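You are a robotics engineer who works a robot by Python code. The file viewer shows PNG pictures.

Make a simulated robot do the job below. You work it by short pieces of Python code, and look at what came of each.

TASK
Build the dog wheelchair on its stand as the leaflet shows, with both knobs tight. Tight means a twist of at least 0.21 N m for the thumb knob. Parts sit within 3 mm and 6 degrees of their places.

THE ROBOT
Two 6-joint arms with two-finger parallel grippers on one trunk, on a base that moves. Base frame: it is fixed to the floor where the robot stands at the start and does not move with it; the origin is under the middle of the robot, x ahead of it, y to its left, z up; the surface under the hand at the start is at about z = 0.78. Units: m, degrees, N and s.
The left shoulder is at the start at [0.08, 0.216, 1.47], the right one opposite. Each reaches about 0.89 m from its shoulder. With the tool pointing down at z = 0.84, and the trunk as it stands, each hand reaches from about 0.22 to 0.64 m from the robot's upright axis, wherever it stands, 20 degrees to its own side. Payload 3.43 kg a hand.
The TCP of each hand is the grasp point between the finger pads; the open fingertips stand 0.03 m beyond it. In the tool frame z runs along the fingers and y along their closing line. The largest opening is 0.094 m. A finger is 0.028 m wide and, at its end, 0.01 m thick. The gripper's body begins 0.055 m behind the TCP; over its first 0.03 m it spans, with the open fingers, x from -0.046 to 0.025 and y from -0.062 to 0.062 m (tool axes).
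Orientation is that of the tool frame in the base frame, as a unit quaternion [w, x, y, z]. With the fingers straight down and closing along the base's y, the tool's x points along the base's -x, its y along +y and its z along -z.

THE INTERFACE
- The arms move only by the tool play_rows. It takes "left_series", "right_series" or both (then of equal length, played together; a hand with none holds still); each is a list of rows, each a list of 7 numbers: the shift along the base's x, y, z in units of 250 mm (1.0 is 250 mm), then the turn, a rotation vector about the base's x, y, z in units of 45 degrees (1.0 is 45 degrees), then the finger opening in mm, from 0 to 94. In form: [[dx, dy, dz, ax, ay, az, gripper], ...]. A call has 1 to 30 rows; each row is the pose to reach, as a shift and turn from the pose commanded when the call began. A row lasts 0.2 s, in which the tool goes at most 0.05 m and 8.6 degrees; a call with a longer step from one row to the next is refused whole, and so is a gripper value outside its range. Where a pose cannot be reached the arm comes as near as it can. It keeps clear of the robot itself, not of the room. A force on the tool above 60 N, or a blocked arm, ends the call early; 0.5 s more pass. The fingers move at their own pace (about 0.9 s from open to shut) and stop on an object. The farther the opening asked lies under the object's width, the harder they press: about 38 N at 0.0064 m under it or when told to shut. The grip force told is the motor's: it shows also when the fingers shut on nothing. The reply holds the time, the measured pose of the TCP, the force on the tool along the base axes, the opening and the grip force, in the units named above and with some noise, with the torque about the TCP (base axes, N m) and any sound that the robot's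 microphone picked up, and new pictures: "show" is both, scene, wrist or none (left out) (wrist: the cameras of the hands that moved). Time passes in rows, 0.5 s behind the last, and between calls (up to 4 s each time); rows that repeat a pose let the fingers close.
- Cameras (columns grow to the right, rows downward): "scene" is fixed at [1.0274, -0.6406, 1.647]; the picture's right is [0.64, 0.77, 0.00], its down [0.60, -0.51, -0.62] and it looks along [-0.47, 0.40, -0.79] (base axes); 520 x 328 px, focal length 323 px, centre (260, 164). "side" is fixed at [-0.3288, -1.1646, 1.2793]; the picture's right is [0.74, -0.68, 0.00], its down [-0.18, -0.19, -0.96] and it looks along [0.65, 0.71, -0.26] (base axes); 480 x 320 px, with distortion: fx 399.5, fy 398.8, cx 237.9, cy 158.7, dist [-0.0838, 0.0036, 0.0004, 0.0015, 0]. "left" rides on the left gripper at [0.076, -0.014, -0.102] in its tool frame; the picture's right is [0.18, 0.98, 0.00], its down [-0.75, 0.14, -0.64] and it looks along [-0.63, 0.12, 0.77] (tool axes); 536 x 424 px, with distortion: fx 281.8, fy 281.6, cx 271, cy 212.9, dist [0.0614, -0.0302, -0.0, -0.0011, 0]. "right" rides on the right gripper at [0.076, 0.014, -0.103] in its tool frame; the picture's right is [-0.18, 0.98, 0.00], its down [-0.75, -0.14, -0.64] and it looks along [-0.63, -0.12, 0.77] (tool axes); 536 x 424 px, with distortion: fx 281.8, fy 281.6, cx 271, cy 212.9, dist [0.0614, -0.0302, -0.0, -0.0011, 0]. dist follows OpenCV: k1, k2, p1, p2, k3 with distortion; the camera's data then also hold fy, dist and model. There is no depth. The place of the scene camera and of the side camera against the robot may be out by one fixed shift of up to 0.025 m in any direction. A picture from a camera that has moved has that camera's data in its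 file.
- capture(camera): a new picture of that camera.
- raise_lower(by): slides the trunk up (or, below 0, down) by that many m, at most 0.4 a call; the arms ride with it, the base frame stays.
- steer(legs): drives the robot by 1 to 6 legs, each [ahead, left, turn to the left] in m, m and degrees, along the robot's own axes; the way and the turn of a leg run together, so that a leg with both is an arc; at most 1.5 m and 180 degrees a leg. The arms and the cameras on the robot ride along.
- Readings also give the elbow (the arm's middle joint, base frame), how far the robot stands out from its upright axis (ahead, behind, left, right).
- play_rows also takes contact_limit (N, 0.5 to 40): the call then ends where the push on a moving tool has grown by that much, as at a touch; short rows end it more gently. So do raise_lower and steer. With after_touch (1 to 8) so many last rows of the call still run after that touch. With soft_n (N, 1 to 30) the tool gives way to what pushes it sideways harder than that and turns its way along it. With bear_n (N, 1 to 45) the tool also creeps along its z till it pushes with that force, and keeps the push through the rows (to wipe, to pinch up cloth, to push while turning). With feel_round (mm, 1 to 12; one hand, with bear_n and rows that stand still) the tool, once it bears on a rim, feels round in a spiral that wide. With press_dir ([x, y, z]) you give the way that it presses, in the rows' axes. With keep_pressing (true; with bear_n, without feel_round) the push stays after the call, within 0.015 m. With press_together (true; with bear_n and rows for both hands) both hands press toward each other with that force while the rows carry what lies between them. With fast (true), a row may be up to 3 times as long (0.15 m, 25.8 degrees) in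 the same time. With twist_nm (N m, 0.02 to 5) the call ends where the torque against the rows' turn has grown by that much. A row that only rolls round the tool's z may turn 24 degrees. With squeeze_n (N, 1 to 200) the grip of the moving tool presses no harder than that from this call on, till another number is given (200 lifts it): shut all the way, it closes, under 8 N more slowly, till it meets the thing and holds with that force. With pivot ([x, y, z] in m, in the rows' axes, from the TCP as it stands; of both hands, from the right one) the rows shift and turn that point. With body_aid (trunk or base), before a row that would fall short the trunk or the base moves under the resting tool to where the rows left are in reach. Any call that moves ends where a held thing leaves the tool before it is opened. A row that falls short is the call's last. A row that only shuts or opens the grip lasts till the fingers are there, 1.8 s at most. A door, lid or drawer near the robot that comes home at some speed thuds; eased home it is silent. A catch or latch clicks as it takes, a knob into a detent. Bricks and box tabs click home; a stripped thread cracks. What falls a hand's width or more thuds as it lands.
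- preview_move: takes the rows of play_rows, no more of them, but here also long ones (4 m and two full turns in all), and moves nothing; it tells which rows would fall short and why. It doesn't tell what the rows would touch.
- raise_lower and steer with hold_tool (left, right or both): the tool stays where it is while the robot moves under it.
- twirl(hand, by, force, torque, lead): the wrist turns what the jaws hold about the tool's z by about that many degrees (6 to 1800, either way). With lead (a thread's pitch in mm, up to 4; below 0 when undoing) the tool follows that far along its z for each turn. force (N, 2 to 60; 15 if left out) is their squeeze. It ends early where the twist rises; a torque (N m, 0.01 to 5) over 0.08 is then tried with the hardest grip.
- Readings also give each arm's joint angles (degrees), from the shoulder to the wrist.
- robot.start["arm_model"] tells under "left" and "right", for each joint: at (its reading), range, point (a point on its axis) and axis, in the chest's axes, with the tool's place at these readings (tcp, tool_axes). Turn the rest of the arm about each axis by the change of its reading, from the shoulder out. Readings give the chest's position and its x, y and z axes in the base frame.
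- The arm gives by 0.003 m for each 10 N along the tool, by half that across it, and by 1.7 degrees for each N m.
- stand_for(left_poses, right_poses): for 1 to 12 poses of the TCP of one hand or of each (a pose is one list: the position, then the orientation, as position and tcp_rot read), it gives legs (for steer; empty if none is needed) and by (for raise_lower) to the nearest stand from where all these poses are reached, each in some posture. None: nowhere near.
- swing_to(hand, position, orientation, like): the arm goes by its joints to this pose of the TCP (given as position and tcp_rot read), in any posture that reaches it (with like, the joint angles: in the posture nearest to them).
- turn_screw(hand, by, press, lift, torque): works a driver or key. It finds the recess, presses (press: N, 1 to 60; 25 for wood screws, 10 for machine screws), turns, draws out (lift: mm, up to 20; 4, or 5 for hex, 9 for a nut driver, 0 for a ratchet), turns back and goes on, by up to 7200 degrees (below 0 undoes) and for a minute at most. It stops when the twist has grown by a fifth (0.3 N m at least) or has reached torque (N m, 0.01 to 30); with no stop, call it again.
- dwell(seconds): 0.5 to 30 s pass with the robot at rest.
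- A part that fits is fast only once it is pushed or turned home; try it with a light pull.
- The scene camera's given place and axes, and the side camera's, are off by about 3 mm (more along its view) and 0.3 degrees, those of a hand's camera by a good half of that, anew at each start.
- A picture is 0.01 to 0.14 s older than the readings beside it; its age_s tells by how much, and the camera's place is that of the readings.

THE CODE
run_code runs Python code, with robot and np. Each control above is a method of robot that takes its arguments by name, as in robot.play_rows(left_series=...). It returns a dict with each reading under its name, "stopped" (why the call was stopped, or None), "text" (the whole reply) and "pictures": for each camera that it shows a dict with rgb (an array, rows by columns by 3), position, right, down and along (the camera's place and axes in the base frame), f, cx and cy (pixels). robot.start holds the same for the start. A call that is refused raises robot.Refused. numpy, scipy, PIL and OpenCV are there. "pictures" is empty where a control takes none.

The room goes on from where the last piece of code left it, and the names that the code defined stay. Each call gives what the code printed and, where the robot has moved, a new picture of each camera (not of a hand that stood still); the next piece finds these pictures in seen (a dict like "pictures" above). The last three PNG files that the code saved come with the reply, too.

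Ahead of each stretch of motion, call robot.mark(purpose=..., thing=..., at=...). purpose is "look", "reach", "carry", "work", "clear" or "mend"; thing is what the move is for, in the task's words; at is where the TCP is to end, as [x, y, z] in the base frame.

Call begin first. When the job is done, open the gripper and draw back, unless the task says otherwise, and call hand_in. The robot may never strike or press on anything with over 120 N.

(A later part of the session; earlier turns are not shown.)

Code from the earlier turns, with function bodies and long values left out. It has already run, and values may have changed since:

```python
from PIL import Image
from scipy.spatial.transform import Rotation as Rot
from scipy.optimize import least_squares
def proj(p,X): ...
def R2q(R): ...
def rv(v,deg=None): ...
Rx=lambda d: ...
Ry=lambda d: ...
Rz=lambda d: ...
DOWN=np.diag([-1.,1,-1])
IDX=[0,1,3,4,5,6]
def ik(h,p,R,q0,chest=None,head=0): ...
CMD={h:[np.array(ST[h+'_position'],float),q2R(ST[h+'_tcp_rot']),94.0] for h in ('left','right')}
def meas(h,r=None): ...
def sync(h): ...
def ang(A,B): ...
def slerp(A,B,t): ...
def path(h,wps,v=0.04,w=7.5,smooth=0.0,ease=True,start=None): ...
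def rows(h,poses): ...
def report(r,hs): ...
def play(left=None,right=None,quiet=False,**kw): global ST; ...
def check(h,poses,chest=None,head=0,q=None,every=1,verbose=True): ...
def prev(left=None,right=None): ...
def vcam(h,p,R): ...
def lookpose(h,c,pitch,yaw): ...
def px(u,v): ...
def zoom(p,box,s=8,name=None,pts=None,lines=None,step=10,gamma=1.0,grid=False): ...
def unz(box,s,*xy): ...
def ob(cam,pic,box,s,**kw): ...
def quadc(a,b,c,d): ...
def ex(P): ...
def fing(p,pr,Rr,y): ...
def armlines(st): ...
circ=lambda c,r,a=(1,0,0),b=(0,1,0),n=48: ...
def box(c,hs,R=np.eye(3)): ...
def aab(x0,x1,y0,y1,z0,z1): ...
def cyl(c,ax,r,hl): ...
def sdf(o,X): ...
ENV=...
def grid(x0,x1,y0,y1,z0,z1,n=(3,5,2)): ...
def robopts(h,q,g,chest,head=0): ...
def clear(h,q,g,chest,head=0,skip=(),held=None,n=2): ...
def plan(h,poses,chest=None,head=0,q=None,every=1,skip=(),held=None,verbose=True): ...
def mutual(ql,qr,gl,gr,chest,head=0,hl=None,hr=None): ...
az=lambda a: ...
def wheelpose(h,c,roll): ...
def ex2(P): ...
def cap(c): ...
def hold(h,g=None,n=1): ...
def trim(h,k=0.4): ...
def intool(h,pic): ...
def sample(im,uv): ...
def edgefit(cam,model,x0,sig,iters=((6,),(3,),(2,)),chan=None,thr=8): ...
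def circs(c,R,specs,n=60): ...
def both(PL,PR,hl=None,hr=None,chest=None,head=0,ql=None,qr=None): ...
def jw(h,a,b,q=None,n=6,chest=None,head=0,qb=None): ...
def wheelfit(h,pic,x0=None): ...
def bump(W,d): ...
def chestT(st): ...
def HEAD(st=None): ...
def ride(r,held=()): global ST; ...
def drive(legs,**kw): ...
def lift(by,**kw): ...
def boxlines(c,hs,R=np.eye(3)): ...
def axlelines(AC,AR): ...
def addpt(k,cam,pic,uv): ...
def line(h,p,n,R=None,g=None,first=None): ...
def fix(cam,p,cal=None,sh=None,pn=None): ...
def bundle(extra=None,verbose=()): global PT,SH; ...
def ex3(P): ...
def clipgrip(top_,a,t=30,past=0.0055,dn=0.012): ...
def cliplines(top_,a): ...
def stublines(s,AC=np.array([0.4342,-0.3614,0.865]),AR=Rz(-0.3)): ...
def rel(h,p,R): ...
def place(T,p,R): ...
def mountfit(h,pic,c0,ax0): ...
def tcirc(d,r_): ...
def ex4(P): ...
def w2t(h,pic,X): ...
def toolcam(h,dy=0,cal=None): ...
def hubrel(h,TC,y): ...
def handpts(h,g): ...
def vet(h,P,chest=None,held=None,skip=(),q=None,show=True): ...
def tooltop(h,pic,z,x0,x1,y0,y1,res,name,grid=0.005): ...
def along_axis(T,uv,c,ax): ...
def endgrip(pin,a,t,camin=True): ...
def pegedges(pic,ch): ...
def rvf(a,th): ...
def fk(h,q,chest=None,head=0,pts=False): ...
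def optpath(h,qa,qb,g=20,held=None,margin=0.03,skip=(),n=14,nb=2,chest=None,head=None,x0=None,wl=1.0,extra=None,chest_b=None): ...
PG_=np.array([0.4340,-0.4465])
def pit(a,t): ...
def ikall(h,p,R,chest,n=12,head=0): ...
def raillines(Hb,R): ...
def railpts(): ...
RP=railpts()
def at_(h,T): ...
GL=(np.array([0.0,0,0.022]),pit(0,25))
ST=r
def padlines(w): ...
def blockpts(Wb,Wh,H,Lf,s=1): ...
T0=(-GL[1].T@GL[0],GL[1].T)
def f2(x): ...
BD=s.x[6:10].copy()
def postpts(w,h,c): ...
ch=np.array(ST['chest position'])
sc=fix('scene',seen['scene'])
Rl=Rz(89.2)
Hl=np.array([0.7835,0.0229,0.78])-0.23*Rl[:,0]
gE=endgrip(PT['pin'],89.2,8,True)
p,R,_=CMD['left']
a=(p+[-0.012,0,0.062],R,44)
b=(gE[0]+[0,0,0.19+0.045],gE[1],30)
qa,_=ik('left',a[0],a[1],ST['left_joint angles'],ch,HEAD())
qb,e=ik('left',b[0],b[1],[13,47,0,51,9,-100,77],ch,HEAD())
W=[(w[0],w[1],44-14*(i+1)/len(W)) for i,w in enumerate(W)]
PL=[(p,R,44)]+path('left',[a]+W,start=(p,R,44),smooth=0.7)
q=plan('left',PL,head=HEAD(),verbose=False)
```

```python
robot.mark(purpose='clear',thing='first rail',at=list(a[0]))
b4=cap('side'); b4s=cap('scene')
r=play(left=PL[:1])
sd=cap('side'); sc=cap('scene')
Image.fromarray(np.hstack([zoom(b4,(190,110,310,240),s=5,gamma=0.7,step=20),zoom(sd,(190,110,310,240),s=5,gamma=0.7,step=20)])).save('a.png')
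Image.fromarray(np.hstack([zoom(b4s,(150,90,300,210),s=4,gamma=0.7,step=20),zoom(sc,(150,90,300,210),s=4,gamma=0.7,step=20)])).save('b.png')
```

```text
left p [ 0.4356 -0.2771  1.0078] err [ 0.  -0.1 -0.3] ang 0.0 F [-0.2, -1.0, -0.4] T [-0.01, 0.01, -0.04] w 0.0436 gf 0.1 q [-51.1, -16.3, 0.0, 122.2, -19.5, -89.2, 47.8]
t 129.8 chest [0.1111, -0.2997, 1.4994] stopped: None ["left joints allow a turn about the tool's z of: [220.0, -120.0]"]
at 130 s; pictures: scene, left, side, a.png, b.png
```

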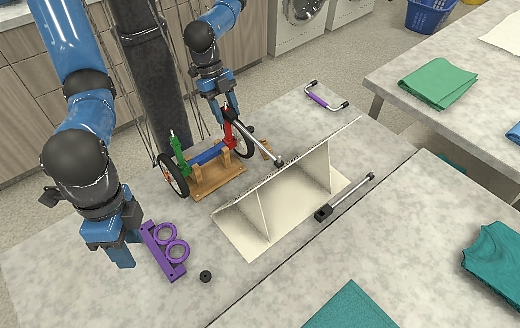

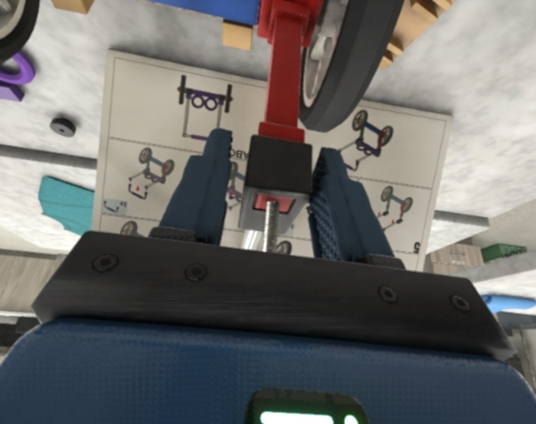

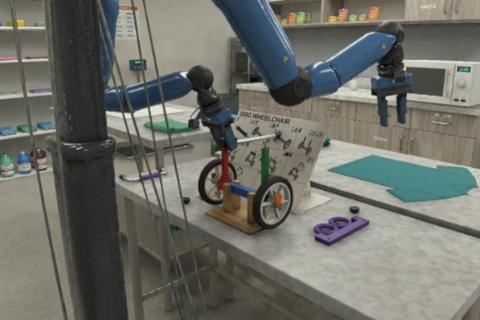

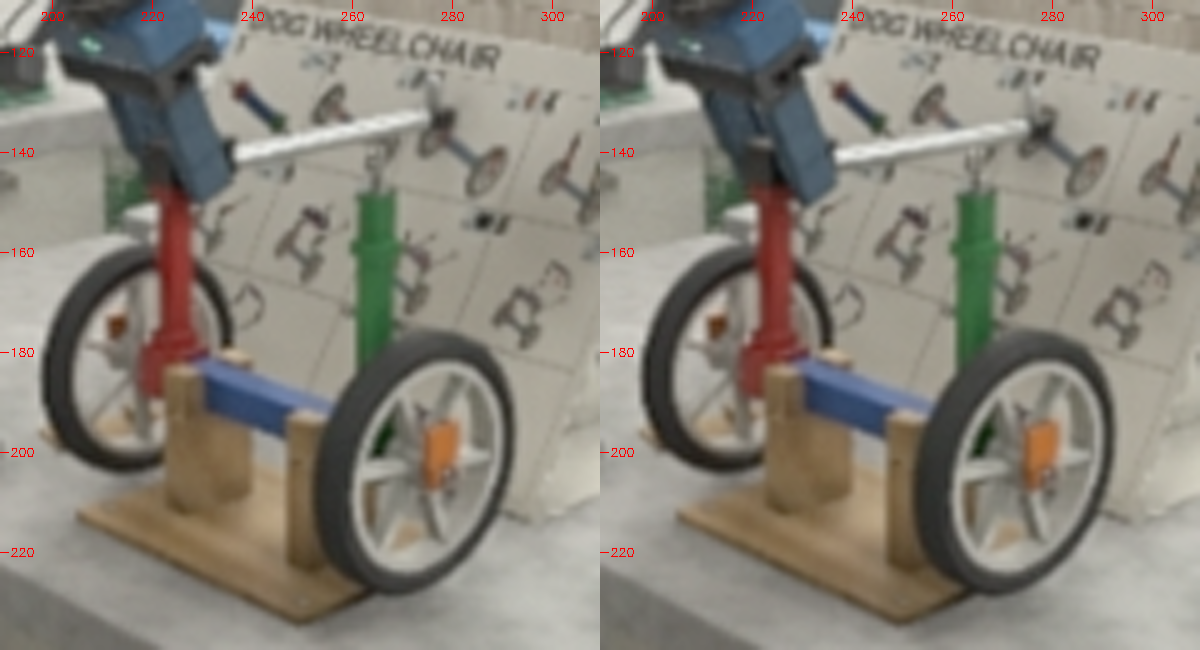

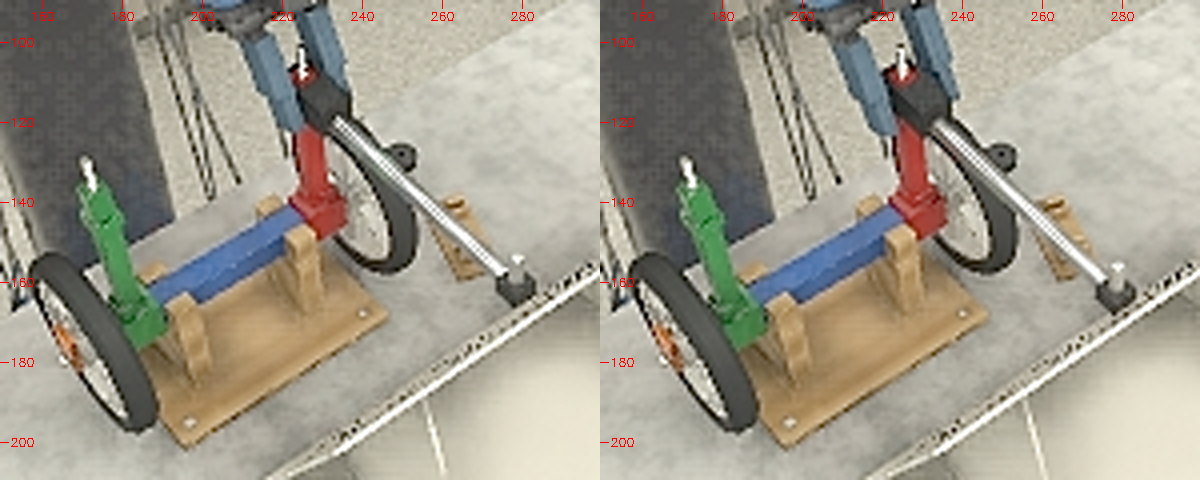

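```python
robot.mark(purpose='reach',thing='second rail',at=list(gE[0]))
r=play(left=PL[1:]); trim('left')
assert not r['stopped'] and 'out of reach' not in r['text']
r=lift(-0.19)
picE=cap('left'); lc=fix('left',picE)
zoom(lc,(210,70,350,260),s=5,name='a.png',gamma=0.6,step=10,lines=raillines(Hl,Rl))
```

```text
left p [0.7835 0.0262 1.0477] err [-0.1 -0.8 -0.5] ang 0.4 F [0.3, -0.1, 0.2] T [0.01, -0.02, 0.0] w 0.0305 gf 0.1 q [12.8, 47.3, 0.0, 43.9, 7.5, -93.2, 76.5]
t 134.5 chest [0.1114, -0.2996, 1.4994] stopped: None ["left joints allow a turn about the tool's z of: [240.0, -90.0]"]
left p [0.7839 0.0262 0.8579] err [ 1.8 -0.3 -0.8] ang 0.2 F [0.7, -0.4, -0.6] T [0.0, 0.0, -0.03] w 0.0305 gf 0.1 q [12.8, 47.5, 0.0, 43.6, 7.5, -93.0, 76.4]
right p [ 0.6945 -0.6692  0.9162] err [ 2.   0.7 -0.2] ang 0.2 F [0.3, -0.1, -0.2] T [0.01, -0.01, 0.02] w 0.0399 gf 0.1 q [16.8, 26.6, 0.0, 91.3, -1.5, -108.8, -69.7]
t 137.4 chest [0.1098, -0.2998, 1.3099] stopped: None []
head 0.20626391519006224 [0.1121, -0.3006, 0.1]
at 137 s; pictures: scene, right, left, side, a.png
```

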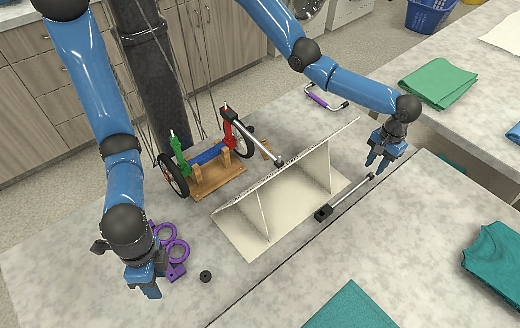

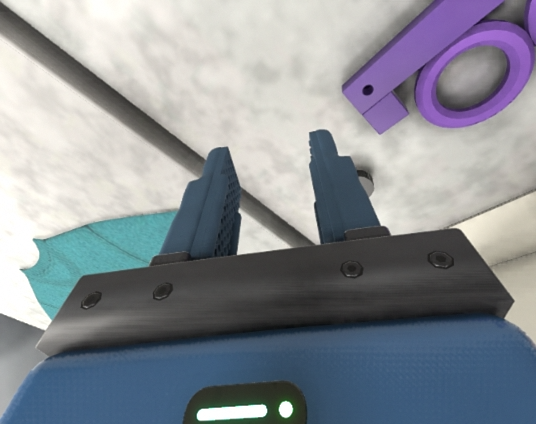

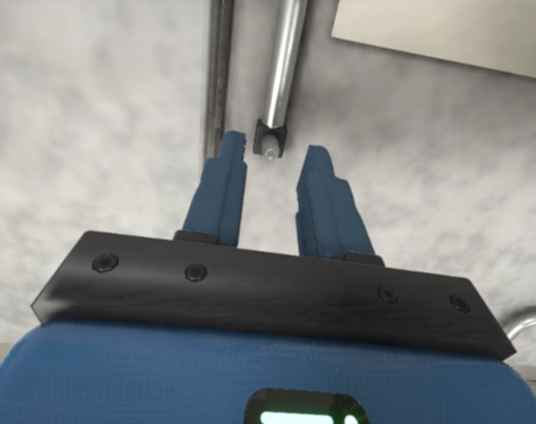

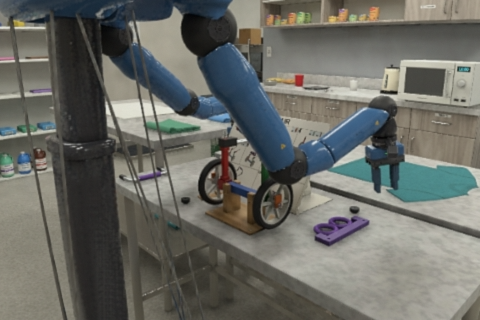

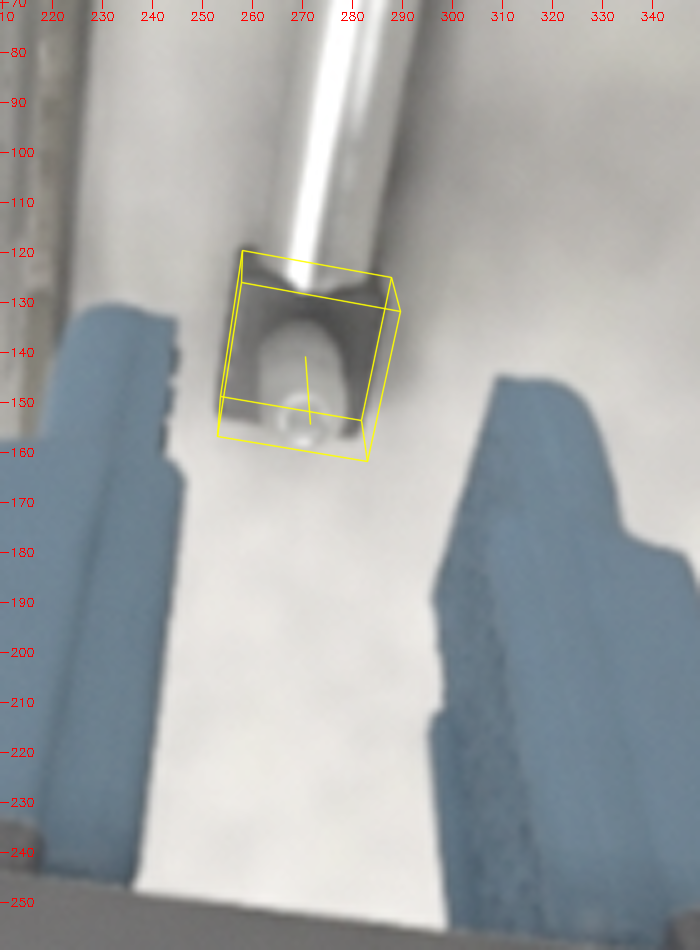

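```python
picSad=cap('right')
p,R,_=CMD['left']; g=p+[0.0002,0,-0.0452]
PL=path('left',[(g,R,29)],v=0.015)+[(g,R,0)]
robot.mark(purpose='reach',thing='second rail',at=list(g))
r=play(left=PL); trim('left')
print(ST['left_grip_width'])
Hl2=np.array([CMD['left'][0][0],0.0225,0.78])
Rl2=Rz(np.degrees(np.arctan2(*(-CMD['left'][1][[1,0],0]))))
TL2=rel('left',Hl2-0.23*Rl2[:,0],Rl2); print(TL2)
if 0.0175<ST['left_grip_width']<0.0205:
    robot.mark(purpose='carry',thing='second rail',at=list(g+[0,0,0.28]))
    PL=path('left',[(CMD['left'][0]+[0,0,0.095],R,0)],v=0.02)
    HRl2=TL2[0]+RP@TL2[1].T
    assert vet('left',PL,held=HRl2,skip=('railL','table'))
    r=play(left=PL)
```

```text
left p [0.7842 0.0253 0.8134] err [ 1.2 -1.1  0.2] ang 0.4 F [0.0, -0.2, 1.2] T [-0.01, -0.02, -0.02] w 0.0193 gf 37.9 q [12.8, 51.8, 0.0, 26.9, 7.6, -81.1, 74.8]
t 139.2 chest [0.1099, -0.3, 1.3099] stopped: None ["left joints allow a turn about the tool's z of: [240.0, -90.0]"]
0.0193
(array([ 0.2268, -0.0003,  0.0645]), array([[-0.9908,  0.    ,  0.1352],
       [ 0.0005,  1.    ,  0.0036],
       [-0.1352,  0.0036, -0.9908]]))
left rows 6 ikerr 0.0 j6 -102 dq 7 q [  13.   47.   53.    8. -102.   78.] 23:far/he 27:far/he 31:leafle/fo 35:leafle/fo 41:leafle/fo 44:leafle/fo
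left p [0.7834 0.0255 0.908 ] err [-0.1 -0.4 -0.3] ang 0.1 F [0.1, 0.1, -0.8] T [0.11, 0.02, 0.0] w 0.0189 gf 38.3 q [12.8, 47.2, 0.0, 53.1, 7.8, -102.1, 77.6]
t 140.9 chest [0.1107, -0.2994, 1.3106] stopped: None ["left joints allow a turn about the tool's z of: [250.0, -90.0]"]
at 141 s; pictures: scene, left, side
```

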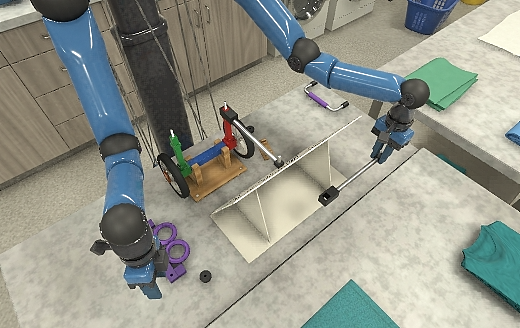

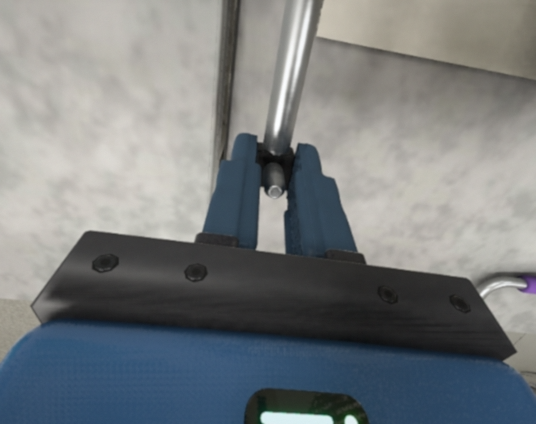

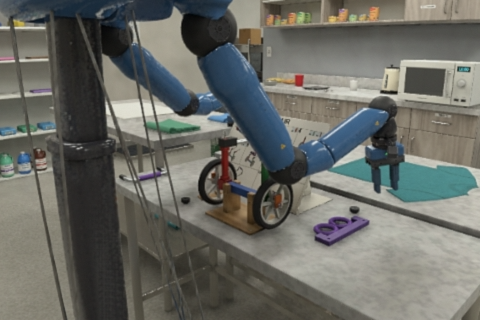

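```python
del ENV['railL']
r=lift(0.19)
ch=np.array(ST['chest position'])
for aH,B in ((50,(0.58,-0.22)),(55,(0.60,-0.22)),(60,(0.62,-0.235)),(65,(0.64,-0.25)),(50,(0.60,-0.24)),(45,(0.58,-0.22))):
    BH=np.array([*B,1.063]); RH=Rz(aH)
    pl,Rl_=place(TL2,BH,RH); gr=(BH+RH@GL[0],RH@GL[1]); pre=(gr[0]-0.05*gr[1][:,2],gr[1],46)
    ql,el=ik('left',pl,Rl_,ST['left_joint angles'],ch,HEAD())
    qr,er=ik('right',gr[0],gr[1],[-30,10,0,100,0,-100,0],ch,HEAD()); qp,ep=ik('right',pre[0],pre[1],qr,ch,HEAD())
    print(aH,B,np.round(pl,3),np.round(ql[IDX]),round(el),np.round(qr[IDX]),round(er),np.round(qp[IDX]),round(ep),mutual(ql,qr,19,46,ch,HEAD()),mutual(ql,qp,19,46,ch,HEAD()))
sc=fix('scene',cap('scene')); Hb,Rr=at_('left',TL2)
zoom(sc,(320,125,385,185),s=12,name='a.png',lines=raillines(Hb,Rr),gamma=0.6)
```

```text
left p [0.7836 0.0267 1.0971] err [0.3 0.8 1.6] ang 0.1 F [-0.8, -0.3, -0.5] T [0.09, 0.01, 0.01] w 0.0189 gf 38.0 q [12.8, 47.0, 0.0, 53.7, 7.8, -102.5, 77.6]
right p [ 0.6935 -0.671   1.1052] err [ 0.3 -1.4  1.7] ang 0.1 F [0.1, 0.2, 0.1] T [0.02, 0.02, 0.02] w 0.0399 gf 0.1 q [16.8, 26.7, 0.0, 91.4, -1.5, -109.0, -69.7]
t 143.8 chest [0.1106, -0.2994, 1.4979] stopped: None []
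head 0.20626391519006218 [0.112, -0.3006, 0.1]
50 (0.58, -0.22) [ 0.73  -0.041  1.096] [   6.   37.   71.    6. -114.   46.] 0 [-34.  11. 107.   7. -95. -14.] 0 [ -33.   12.  116.    7. -104.  -13.] 0 (108, 'fore', 'body') (109, 'fore', 'body')
55 (0.6, -0.22) [ 0.734 -0.029  1.096] [   8.   38.   70.    6. -113.   49.] 0 [-32.  14. 103.  10. -94. -20.] 0 [ -31.   15.  112.   10. -103.  -20.] 0 (121, 'fore', 'body') (122, 'fore', 'body')
60 (0.62, -0.235) [ 0.737 -0.033  1.096] [   7.   38.   70.    7. -113.   55.] 0 [-28.  16. 101.  13. -95. -28.] 0 [ -26.   17.  109.   14. -104.  -28.] 0 (138, 'body', 'body') (141, 'fore', 'body')
65 (0.64, -0.25) [ 0.739 -0.038  1.096] [   7.   38.   70.    7. -112.   60.] 0 [-24.  19.  97.  16. -96. -36.] 0 [ -22.   19.  105.   17. -105.  -35.] 0 (138, 'body', 'body') (149, 'body', 'body')
50 (0.6, -0.24) [ 0.75  -0.061  1.096] [   4.   41.   65.    6. -111.   48.] 0 [-30.  12. 106.   8. -95. -17.] 0 [ -29.   13.  115.    9. -104.  -17.] 0 (119, 'fore', 'body') (119, 'fore', 'body')
45 (0.58, -0.22) [ 0.745 -0.055  1.096] [   5.   40.   66.    5. -112.   42.] 0 [-35.  11. 108.   4. -94.  -8.] 0 [ -35.   11.  116.    4. -103.   -8.] 0 (98, 'fore', 'body') (98, 'fore', 'body')
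at 144 s; pictures: scene, right, left, side, a.png
```

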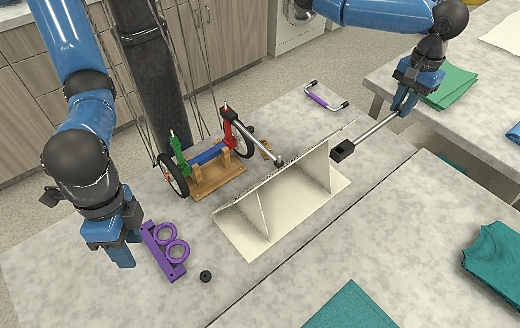

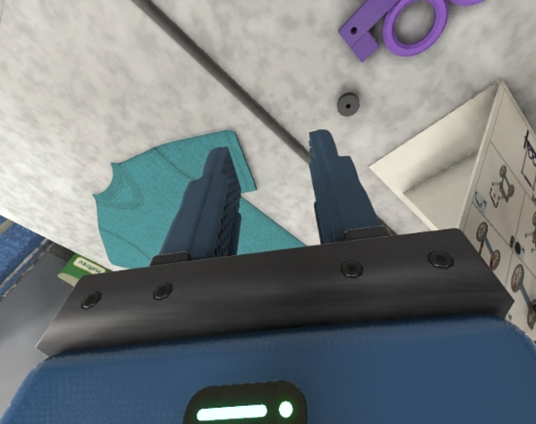

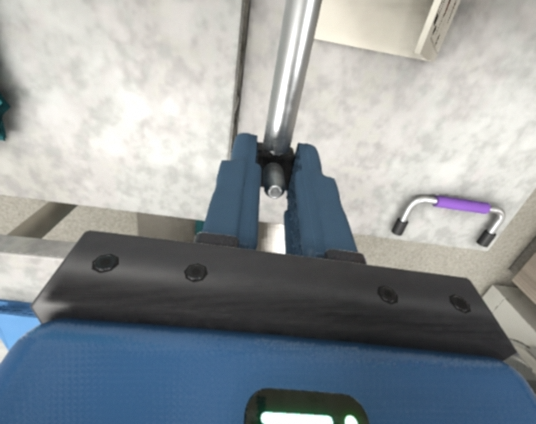

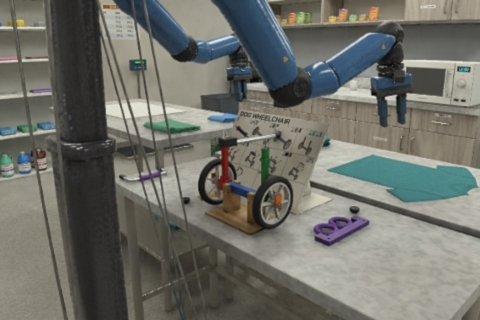

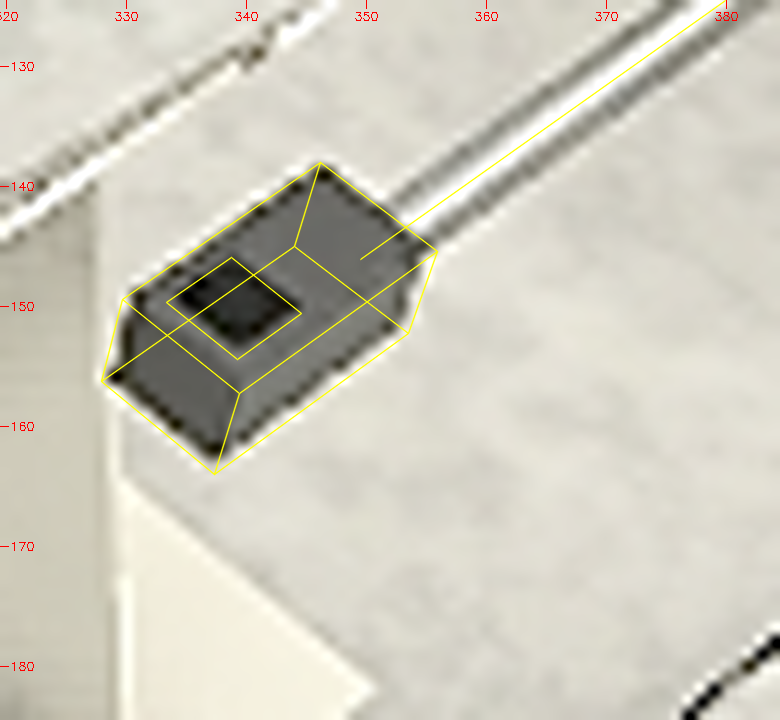

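```python
aH=52; BH=np.array([0.602,-0.24,1.064]); RH=Rz(aH)
pl,Rl_=place(TL2,BH,RH); gr=(BH+RH@GL[0],RH@GL[1]); pre=(gr[0]-0.05*gr[1][:,2],gr[1],46)
PL=path('left',jw('left',CMD['left'],(pl,Rl_,0),n=5,head=HEAD()),v=0.02,w=4.5)
WR=jw('right',CMD['right'],pre,n=6,head=HEAD())
PR=path('right',bump(WR,[-0.02,0,0.02]),smooth=0.5)
ok=vet('left',PL,held=HRl2)&vet('right',PR); both(PL,PR,hl=HRl2,head=HEAD())
n=max(len(PL),len(PR)); r=prev(left=PL+[PL[-1]]*(n-len(PL)),right=PR+[PR[-1]]*(n-len(PR)))
assert ok and 'every row' in r['text']
robot.mark(purpose='reach',thing='second rail (hand-over)',at=list(gr[0]))
r=play(left=PL,right=PR); trim('left'); trim('right')
Hb,Rr=at_('left',TL2)
picA=cap('right'); rc=fix('right',picA)
def raillines(Hb,R):
    L=boxlines(Hb+R@[0.0129,0,0.0126],np.array([0.0261,0.0132,0.0126]),R)+boxlines(Hb+R@[0,0,0.0252],np.array([0.0083,0.0083,0]),R)[:1]
    L+=boxlines(Hb+R@[0.23,0,0.009],np.array([0.0095,0.0095,0.0075]),R)+[np.array([Hb+R@[0.04,0,0.009],Hb+R@[0.23,0,0.009],Hb+R@[0.23,0,0.034]])]
    return L
zoom(rc,(220,80,320,200),s=8,name='a.png',lines=raillines(Hb,Rr),gamma=0.6,step=10)
zoom(rc,(220,80,320,200),s=8,name='b.png',gamma=0.6,step=10)
```

```text
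left rows 10 ikerr 0.0 j6 -112 dq 3 q [   5.   40.   67.    6. -112.   49.] 40:leafle/he 23:leafle/he 16:leafle/he 17:leafle/he 16:leafle/he 19:leafle/he 20:leafle/he 20:leafle/he 21:leafle/he 21:leafle/he
right rows 12 ikerr 0.0 j6 -112 dq 5 q [ -29.   13.  114.   10. -104.  -19.] 144:studG/up 129:leafle/fi 96:leafle/fi 73:leafle/fi 66:leafle/fi 65:leafle/fi 68:leafle/fi 73:leafle/fi 80:leafle/fi 88:leafle/fi 89:pin1/fi 88:rail1/fi
mutual (14, 'held', 'finger', 11) end (14, 'held', 'finger', 11)
every row is in reach
left p [ 0.7455 -0.056   1.0991] err [-0.2  0.   1.8] ang 0.5 F [0.8, -0.2, -0.8] T [0.1, -0.05, 0.0] w 0.0189 gf 37.5 q [4.7, 40.1, 0.0, 67.0, 6.1, -112.5, 49.6]
right p [ 0.5893 -0.2572  1.1329] err [ 0.3 -0.5  1.6] ang 0.3 F [0.7, -0.1, 0.6] T [-0.01, 0.0, 0.04] w 0.0462 gf 0.2 q [-28.5, 13.3, 0.0, 114.3, 10.1, -104.2, -18.8]
t 147.0 chest [0.1101, -0.2991, 1.4979] stopped: None ["left joints allow a turn about the tool's z of: [220.0, -120.0]", "right joints allow a turn about the tool's z of: [190.0, -150.0]"]
at 147 s; pictures: scene, right, left, side, a.png, b.png
```

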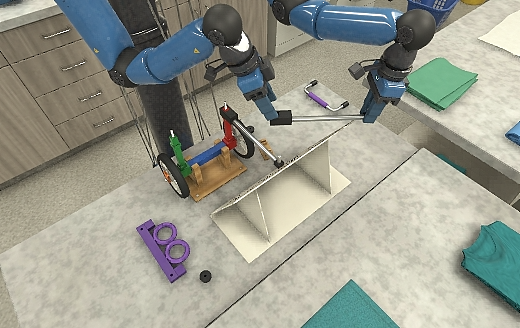

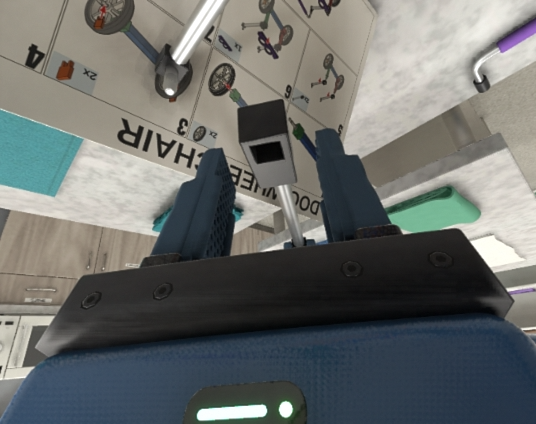

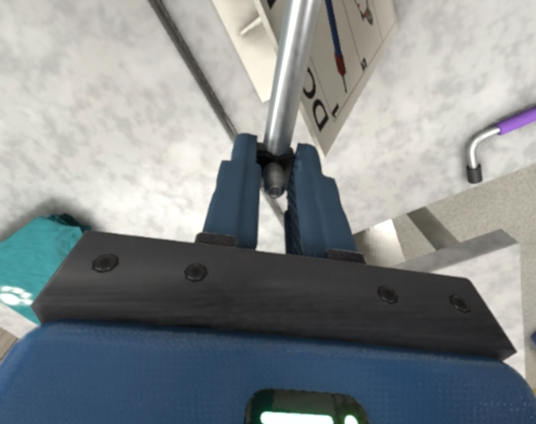

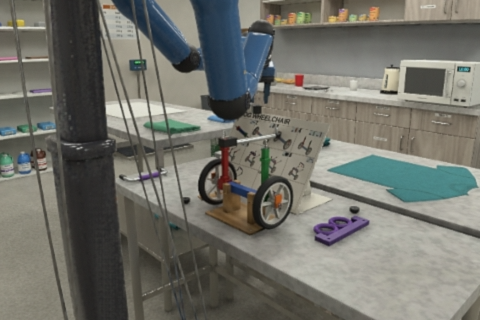

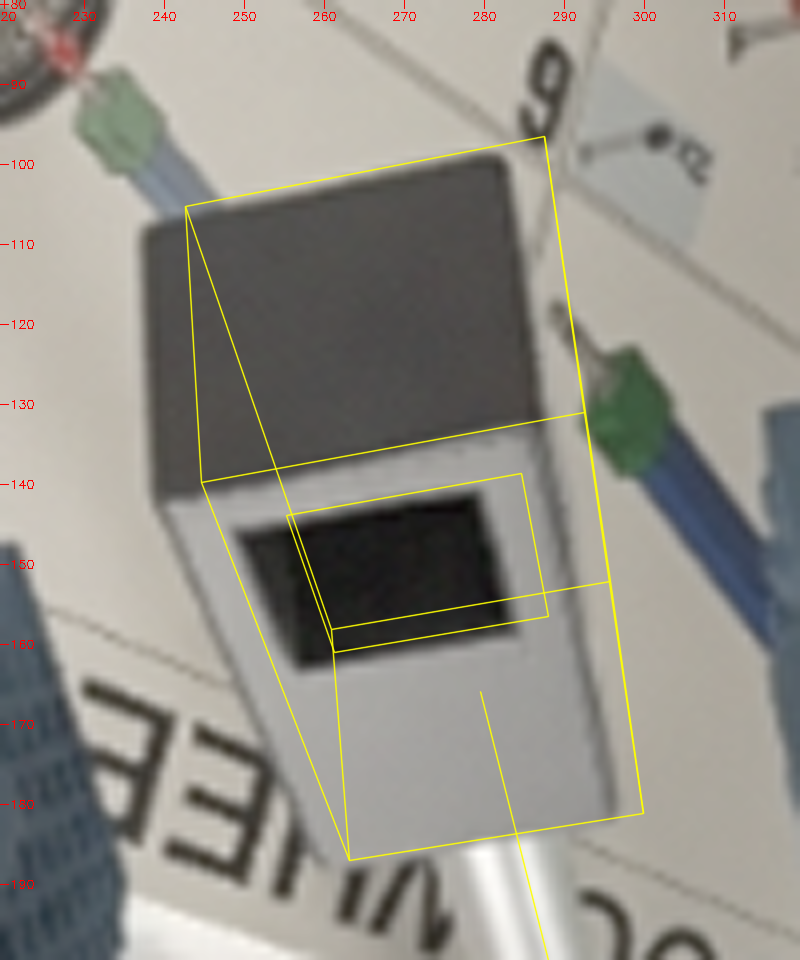

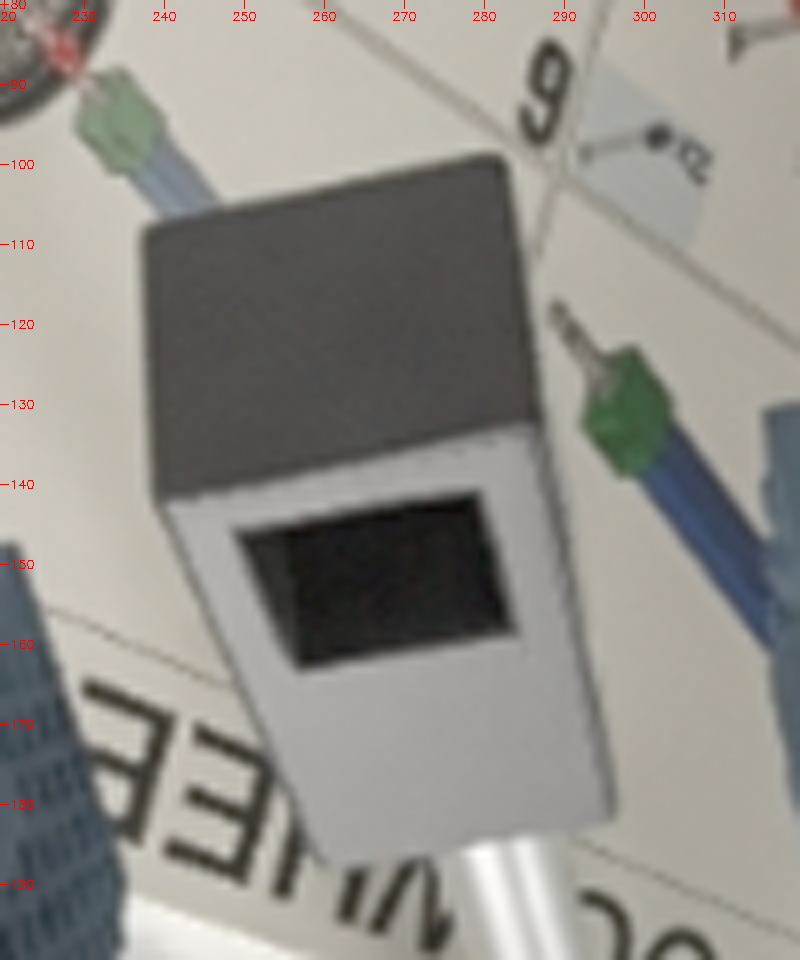

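```python
rtA=intool('right',picA)
uvA=np.array([(236.8,107.6),(282.8,98.2),(238.7,142.2),(287.5,132),(248.6,145.6),(279.6,140.7),(284.3,158.5),(256.6,163.4),(259,188.3),(296.6,181.7)])
def fitblock(cam,uv,dims=BD):
    def f(x):
        R=T0[1]@rv(x[3:6]); p=T0[0]+x[:3]; X=p+blockpts(*dims)@R.T
        return np.r_[(proj(cam,X)-uv).ravel(),x[3:6]/0.02*0.4]
    s=least_squares(f,np.zeros(6),x_scale=0.001); print(np.round(s.x[:3]*1000,2),np.round(np.degrees(s.x[3:6]),2),np.round(s.fun,1))
    return T0[0]+s.x[:3],T0[1]@rv(s.x[3:6])
TA=fitblock(rtA,uvA)
Hm,Rm=at_('right',TA); print(Hm,Hb,np.degrees(Rot.from_matrix(Rr.T@Rm).as_rotvec()))
Hu=Hb+Rr[:,1]*((Hm-Hb)@Rr[:,1])+0.5*((Hm-Hb)-Rr[:,1]*((Hm-Hb)@Rr[:,1]))
Ru=slerp(Rr,Rm,0.5)
g=(Hu+Ru@(GL[0]-[0,0,0.001]),Ru@GL[1])
PR=path('right',[(g[0]-0.03*g[1][:,2],g[1],44),(g[0],g[1],40)],v=0.015)+[(g[0],g[1],0)]
robot.mark(purpose='reach',thing='second rail (hand-over)',at=list(g[0]))
r=play(right=PR); trim('right')
print(ST['left_ft_force'],ST['left_wrist_torque'])
picB=cap('right'); rtB=intool('right',picB)
zoom(rtB,(215,125,315,245),s=8,name='b.png',gamma=0.6,step=10)
```

```text
[ 0.96 -3.21 47.22] [-0.5   0.4   0.53] [ 0.2 -0.6 -0.6 -0.6  0.1 -0.1 -0.3  0.8  1.3  0.5 -0.2 -0.2 -0.8 -0.3  0.  -0.4  0.4  0.3 -0.1  0.7 -0.2  0.1  0.2]
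[ 0.6033 -0.2437  1.0668] [ 0.6025 -0.2405  1.0648] [-0.4356  0.3695  0.4168]
right p [ 0.6048 -0.2425  1.0858] err [ 0.9  0.3 -1. ] ang 0.3 F [0.0, -0.8, -0.9] T [-0.02, 0.04, 0.0] w 0.0317 gf 37.6 q [-29.5, 13.1, 0.0, 105.5, 9.1, -95.3, -19.8]
t 148.7 chest [0.1103, -0.2993, 1.4979] stopped: None ["right joints allow a turn about the tool's z of: [190.0, -150.0]"]
[0.0, 0.1, -2.4] [0.07, -0.06, 0.02]
at 149 s; pictures: scene, right, side, b.png
```

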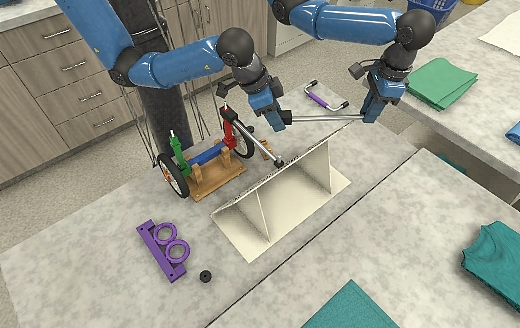

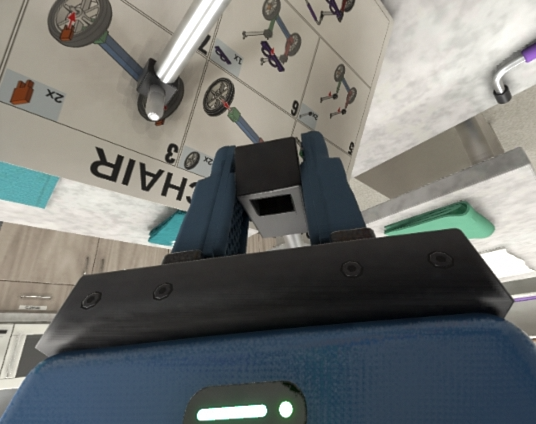

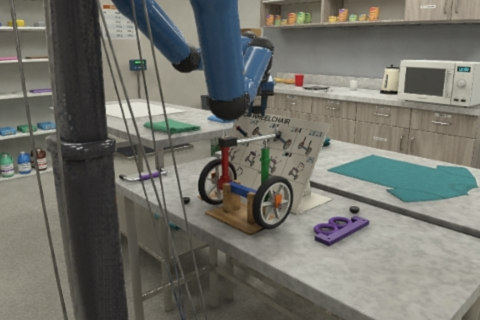

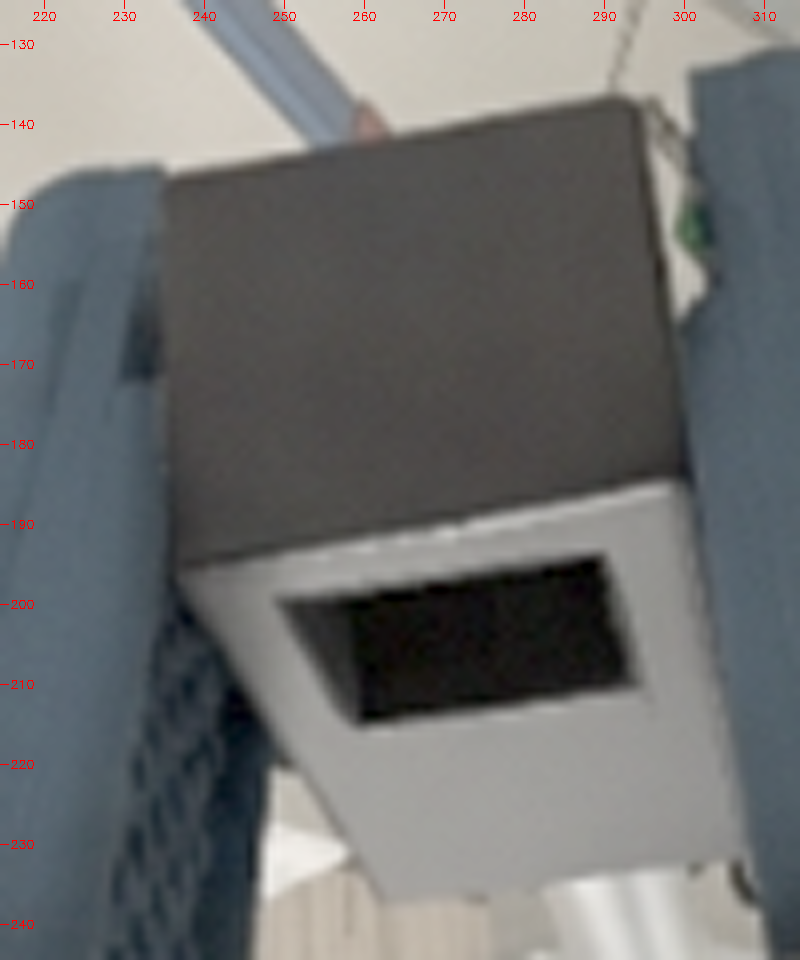

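```python
uvB=np.array([(234.8,146.6),(294.2,136.0),(236.3,196.0),(300.7,183.8),(248.7,199.4),(290.2,193.5),(294.8,210.3),(258.7,215.5),(262.3,237.3),(307.8,231.8)])
TR2=fitblock(rtB,uvB); HRr2=TR2[0]+RP@TR2[1].T
print(at_('right',TR2),at_('left',TL2))
ch=np.array(ST['chest position'])
hovp,hovR=place(TR2,np.r_[PG_,1.044],Rz(-0.3))
WR=jw('right',CMD['right'],(hovp+[0,0,0.012],hovR,0),n=6,head=HEAD())
WR=[(np.r_[w[0][:2],max(w[0][2],1.087 if i<5 else 0)],w[1],0) for i,w in enumerate(WR)]
PR=hold('right',n=4)+path('right',WR+[(hovp,hovR,0)],smooth=0.5,v=0.025,w=5)
K1=np.array([0.3747,-0.1463]); K2=np.array([0.712,-0.568])
pL,RL_,_=CMD['left']
a=(pL+az(52)*0.04+[0,0,0.006],RL_,40); b=(np.r_[K1,0.875],DOWN,52)
qa,_=ik('left',a[0],a[1],ST['left_joint angles'],ch,HEAD()); qb,e=ik('left',b[0],b[1],[-19,-20,0,100,0,-75,19],ch,HEAD()); print(qa,qb,e)
W=optpath('left',qa,qb,g=46,margin=0.04,n=12,x0=[[15,0,15,0,0,0],[0]*6],extra=[aab(0.5,0.76,-0.3,-0.06,1.05,1.1)])
W=[(w[0],w[1],40+12*(i+1)/len(W)) for i,w in enumerate(W)]
for w in W: print(np.round(w[0],3))
PL=[(pL,RL_,40)]+path('left',[a]+W,start=(pL,RL_,40),smooth=0.7)
vet('left',PL); vet('right',[(p_,R_,32) for p_,R_,g_ in PR],held=HRr2); both(PL,PR,hr=HRr2,head=HEAD())
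n=max(len(PL),len(PR)); print(len(PL),len(PR)); r=prev(left=PL+[PL[-1]]*(n-len(PL)),right=PR+[PR[-1]]*(n-len(PR)))
```

```text
[ 0.4   0.18 -2.15] [ 0.07 -0.07  0.48] [-0.2 -0.6 -0.6 -0.6 -0.3 -0.4 -0.1  1.6  2.  -0.1 -0.5 -0.3 -0.9 -0.1  0.4 -0.3 -0.2  0.8  0.4  0.   0.  -0.   0.2]
(array([ 0.6034, -0.2437,  1.0662]), array([[ 0.6048, -0.7964, -0.0009],
       [ 0.7964,  0.6048,  0.0036],
       [-0.0023, -0.0029,  1.    ]])) (array([ 0.6025, -0.2405,  1.0648]), array([[ 0.6131, -0.79  ,  0.0004],
       [ 0.79  ,  0.6131, -0.0001],
       [-0.0002,  0.0004,  1.    ]]))
[   7.4338   45.9501    0.       56.8413    5.5708 -108.4441   46.0426] [-18.9485 -24.314    0.     107.8387   0.0063 -83.537   18.746 ] 1.276111002253906e-13
opt cost 189 min clear [19 35 42 61 62 57 40 40 39 42 43 51 21] [36. -7.  8. 15. -3.  8. -4.  4. -2.  1. -5. 11.]
[0.739 0.008 1.081]
[0.704 0.036 1.057]
[0.665 0.057 1.029]
[0.623 0.068 0.997]
[0.579 0.066 0.965]
[0.538 0.052 0.935]
[0.501 0.026 0.911]
[ 0.47  -0.007  0.895]
[ 0.443 -0.043  0.885]
[ 0.42  -0.08   0.879]
[ 0.398 -0.116  0.876]
[ 0.375 -0.146  0.875]
left rows 21 ikerr 0.0 j6 -112 dq 8 q [-19. -24. 108.   0. -84.  19.] 23:leafle/fi 29:leafle/fi 32:leafle/fi 33:leafle/fi 39:leafle/fi 54:leafle/fi 66:leafle/fi 75:leafle/fi 80:leafle/fi 83:leafle/fi 85:leafle/fi 88:leafle/fi 81:table/fi 74:table/fi 69:table/fi 66:table/fi 59:holder/fi 54:knob1/fi 47:wheelL/bo 30:wheelL/bo 21:wheelL/bo
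right rows 17 ikerr 0.0 j6 -100 dq 4 q [-23. -27. 141. -10. -90.  22.] 22:leafle/he 22:leafle/he 22:leafle/he 22:leafle/he 22:leafle/he 20:leafle/he 19:leafle/he 19:leafle/he 17:leafle/he 15:leafle/he 15:leafle/he 16:leafle/he 16:leafle/he 20:leafle/he 19:studG/fi 13:studG/fi 13:studG/fi
mutual (9, 'finger', 'held', 1) end (197, 'fore', 'body', 20)
21 17
every row is in reach
at 149 s; pictures: scene, side
```

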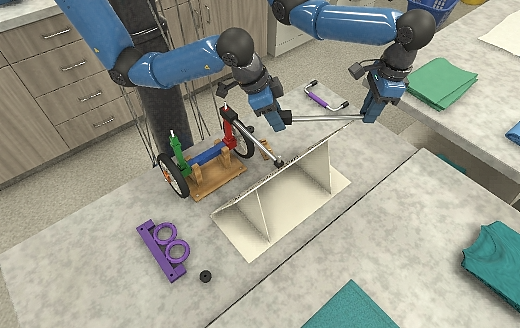

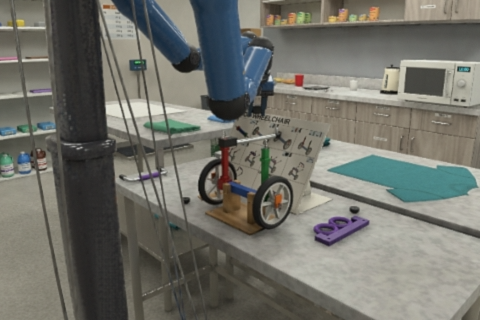

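```python
robot.mark(purpose='carry',thing='second rail',at=list(hovp))
r=play(left=PL,right=PR); trim('left'); trim('right')
picH2=cap('right'); rtH=intool('right',picH2); picK1=cap('left')
Hb,Rr=at_('right',TR2); print(Hb)
rc=fix('right',picH2)
Ls=boxlines(np.r_[PG_,0.9965],np.array([0.0076,0.0076,0.0125]),Rz(-0.3))+[np.array([np.r_[PG_,1.009],np.r_[PG_,1.034]])]
zoom(rc,(215,40,315,160),s=9,name='a.png',gamma=0.6,step=10)
zoom(rc,(215,40,315,160),s=9,name='b.png',gamma=0.6,step=10,lines=Ls)
```

```text
left p [ 0.3734 -0.1458  0.8762] err [-1.3  0.5  1.2] ang 0.2 F [0.5, 0.6, -0.2] T [0.02, 0.0, 0.01] w 0.0523 gf 0.1 q [-18.9, -24.6, 0.0, 108.2, 0.0, -83.5, 18.4]
right p [ 0.4351 -0.4471  1.0655] err [-0.2 -0.4  1.3] ang 0.3 F [0.4, -0.4, -0.7] T [-0.02, 0.05, 0.01] w 0.0316 gf 37.6 q [-23.7, -27.2, 0.0, 140.7, -10.3, -90.8, 22.5]
t 154.1 chest [0.111, -0.3, 1.4979] stopped: None ["left joints allow a turn about the tool's z of: [190.0, -150.0]", "right joints allow a turn about the tool's z of: [150.0, -190.0]"]
[ 0.4339 -0.4467  1.0445]
at 154 s; pictures: scene, right, left, side, a.png, b.png
```

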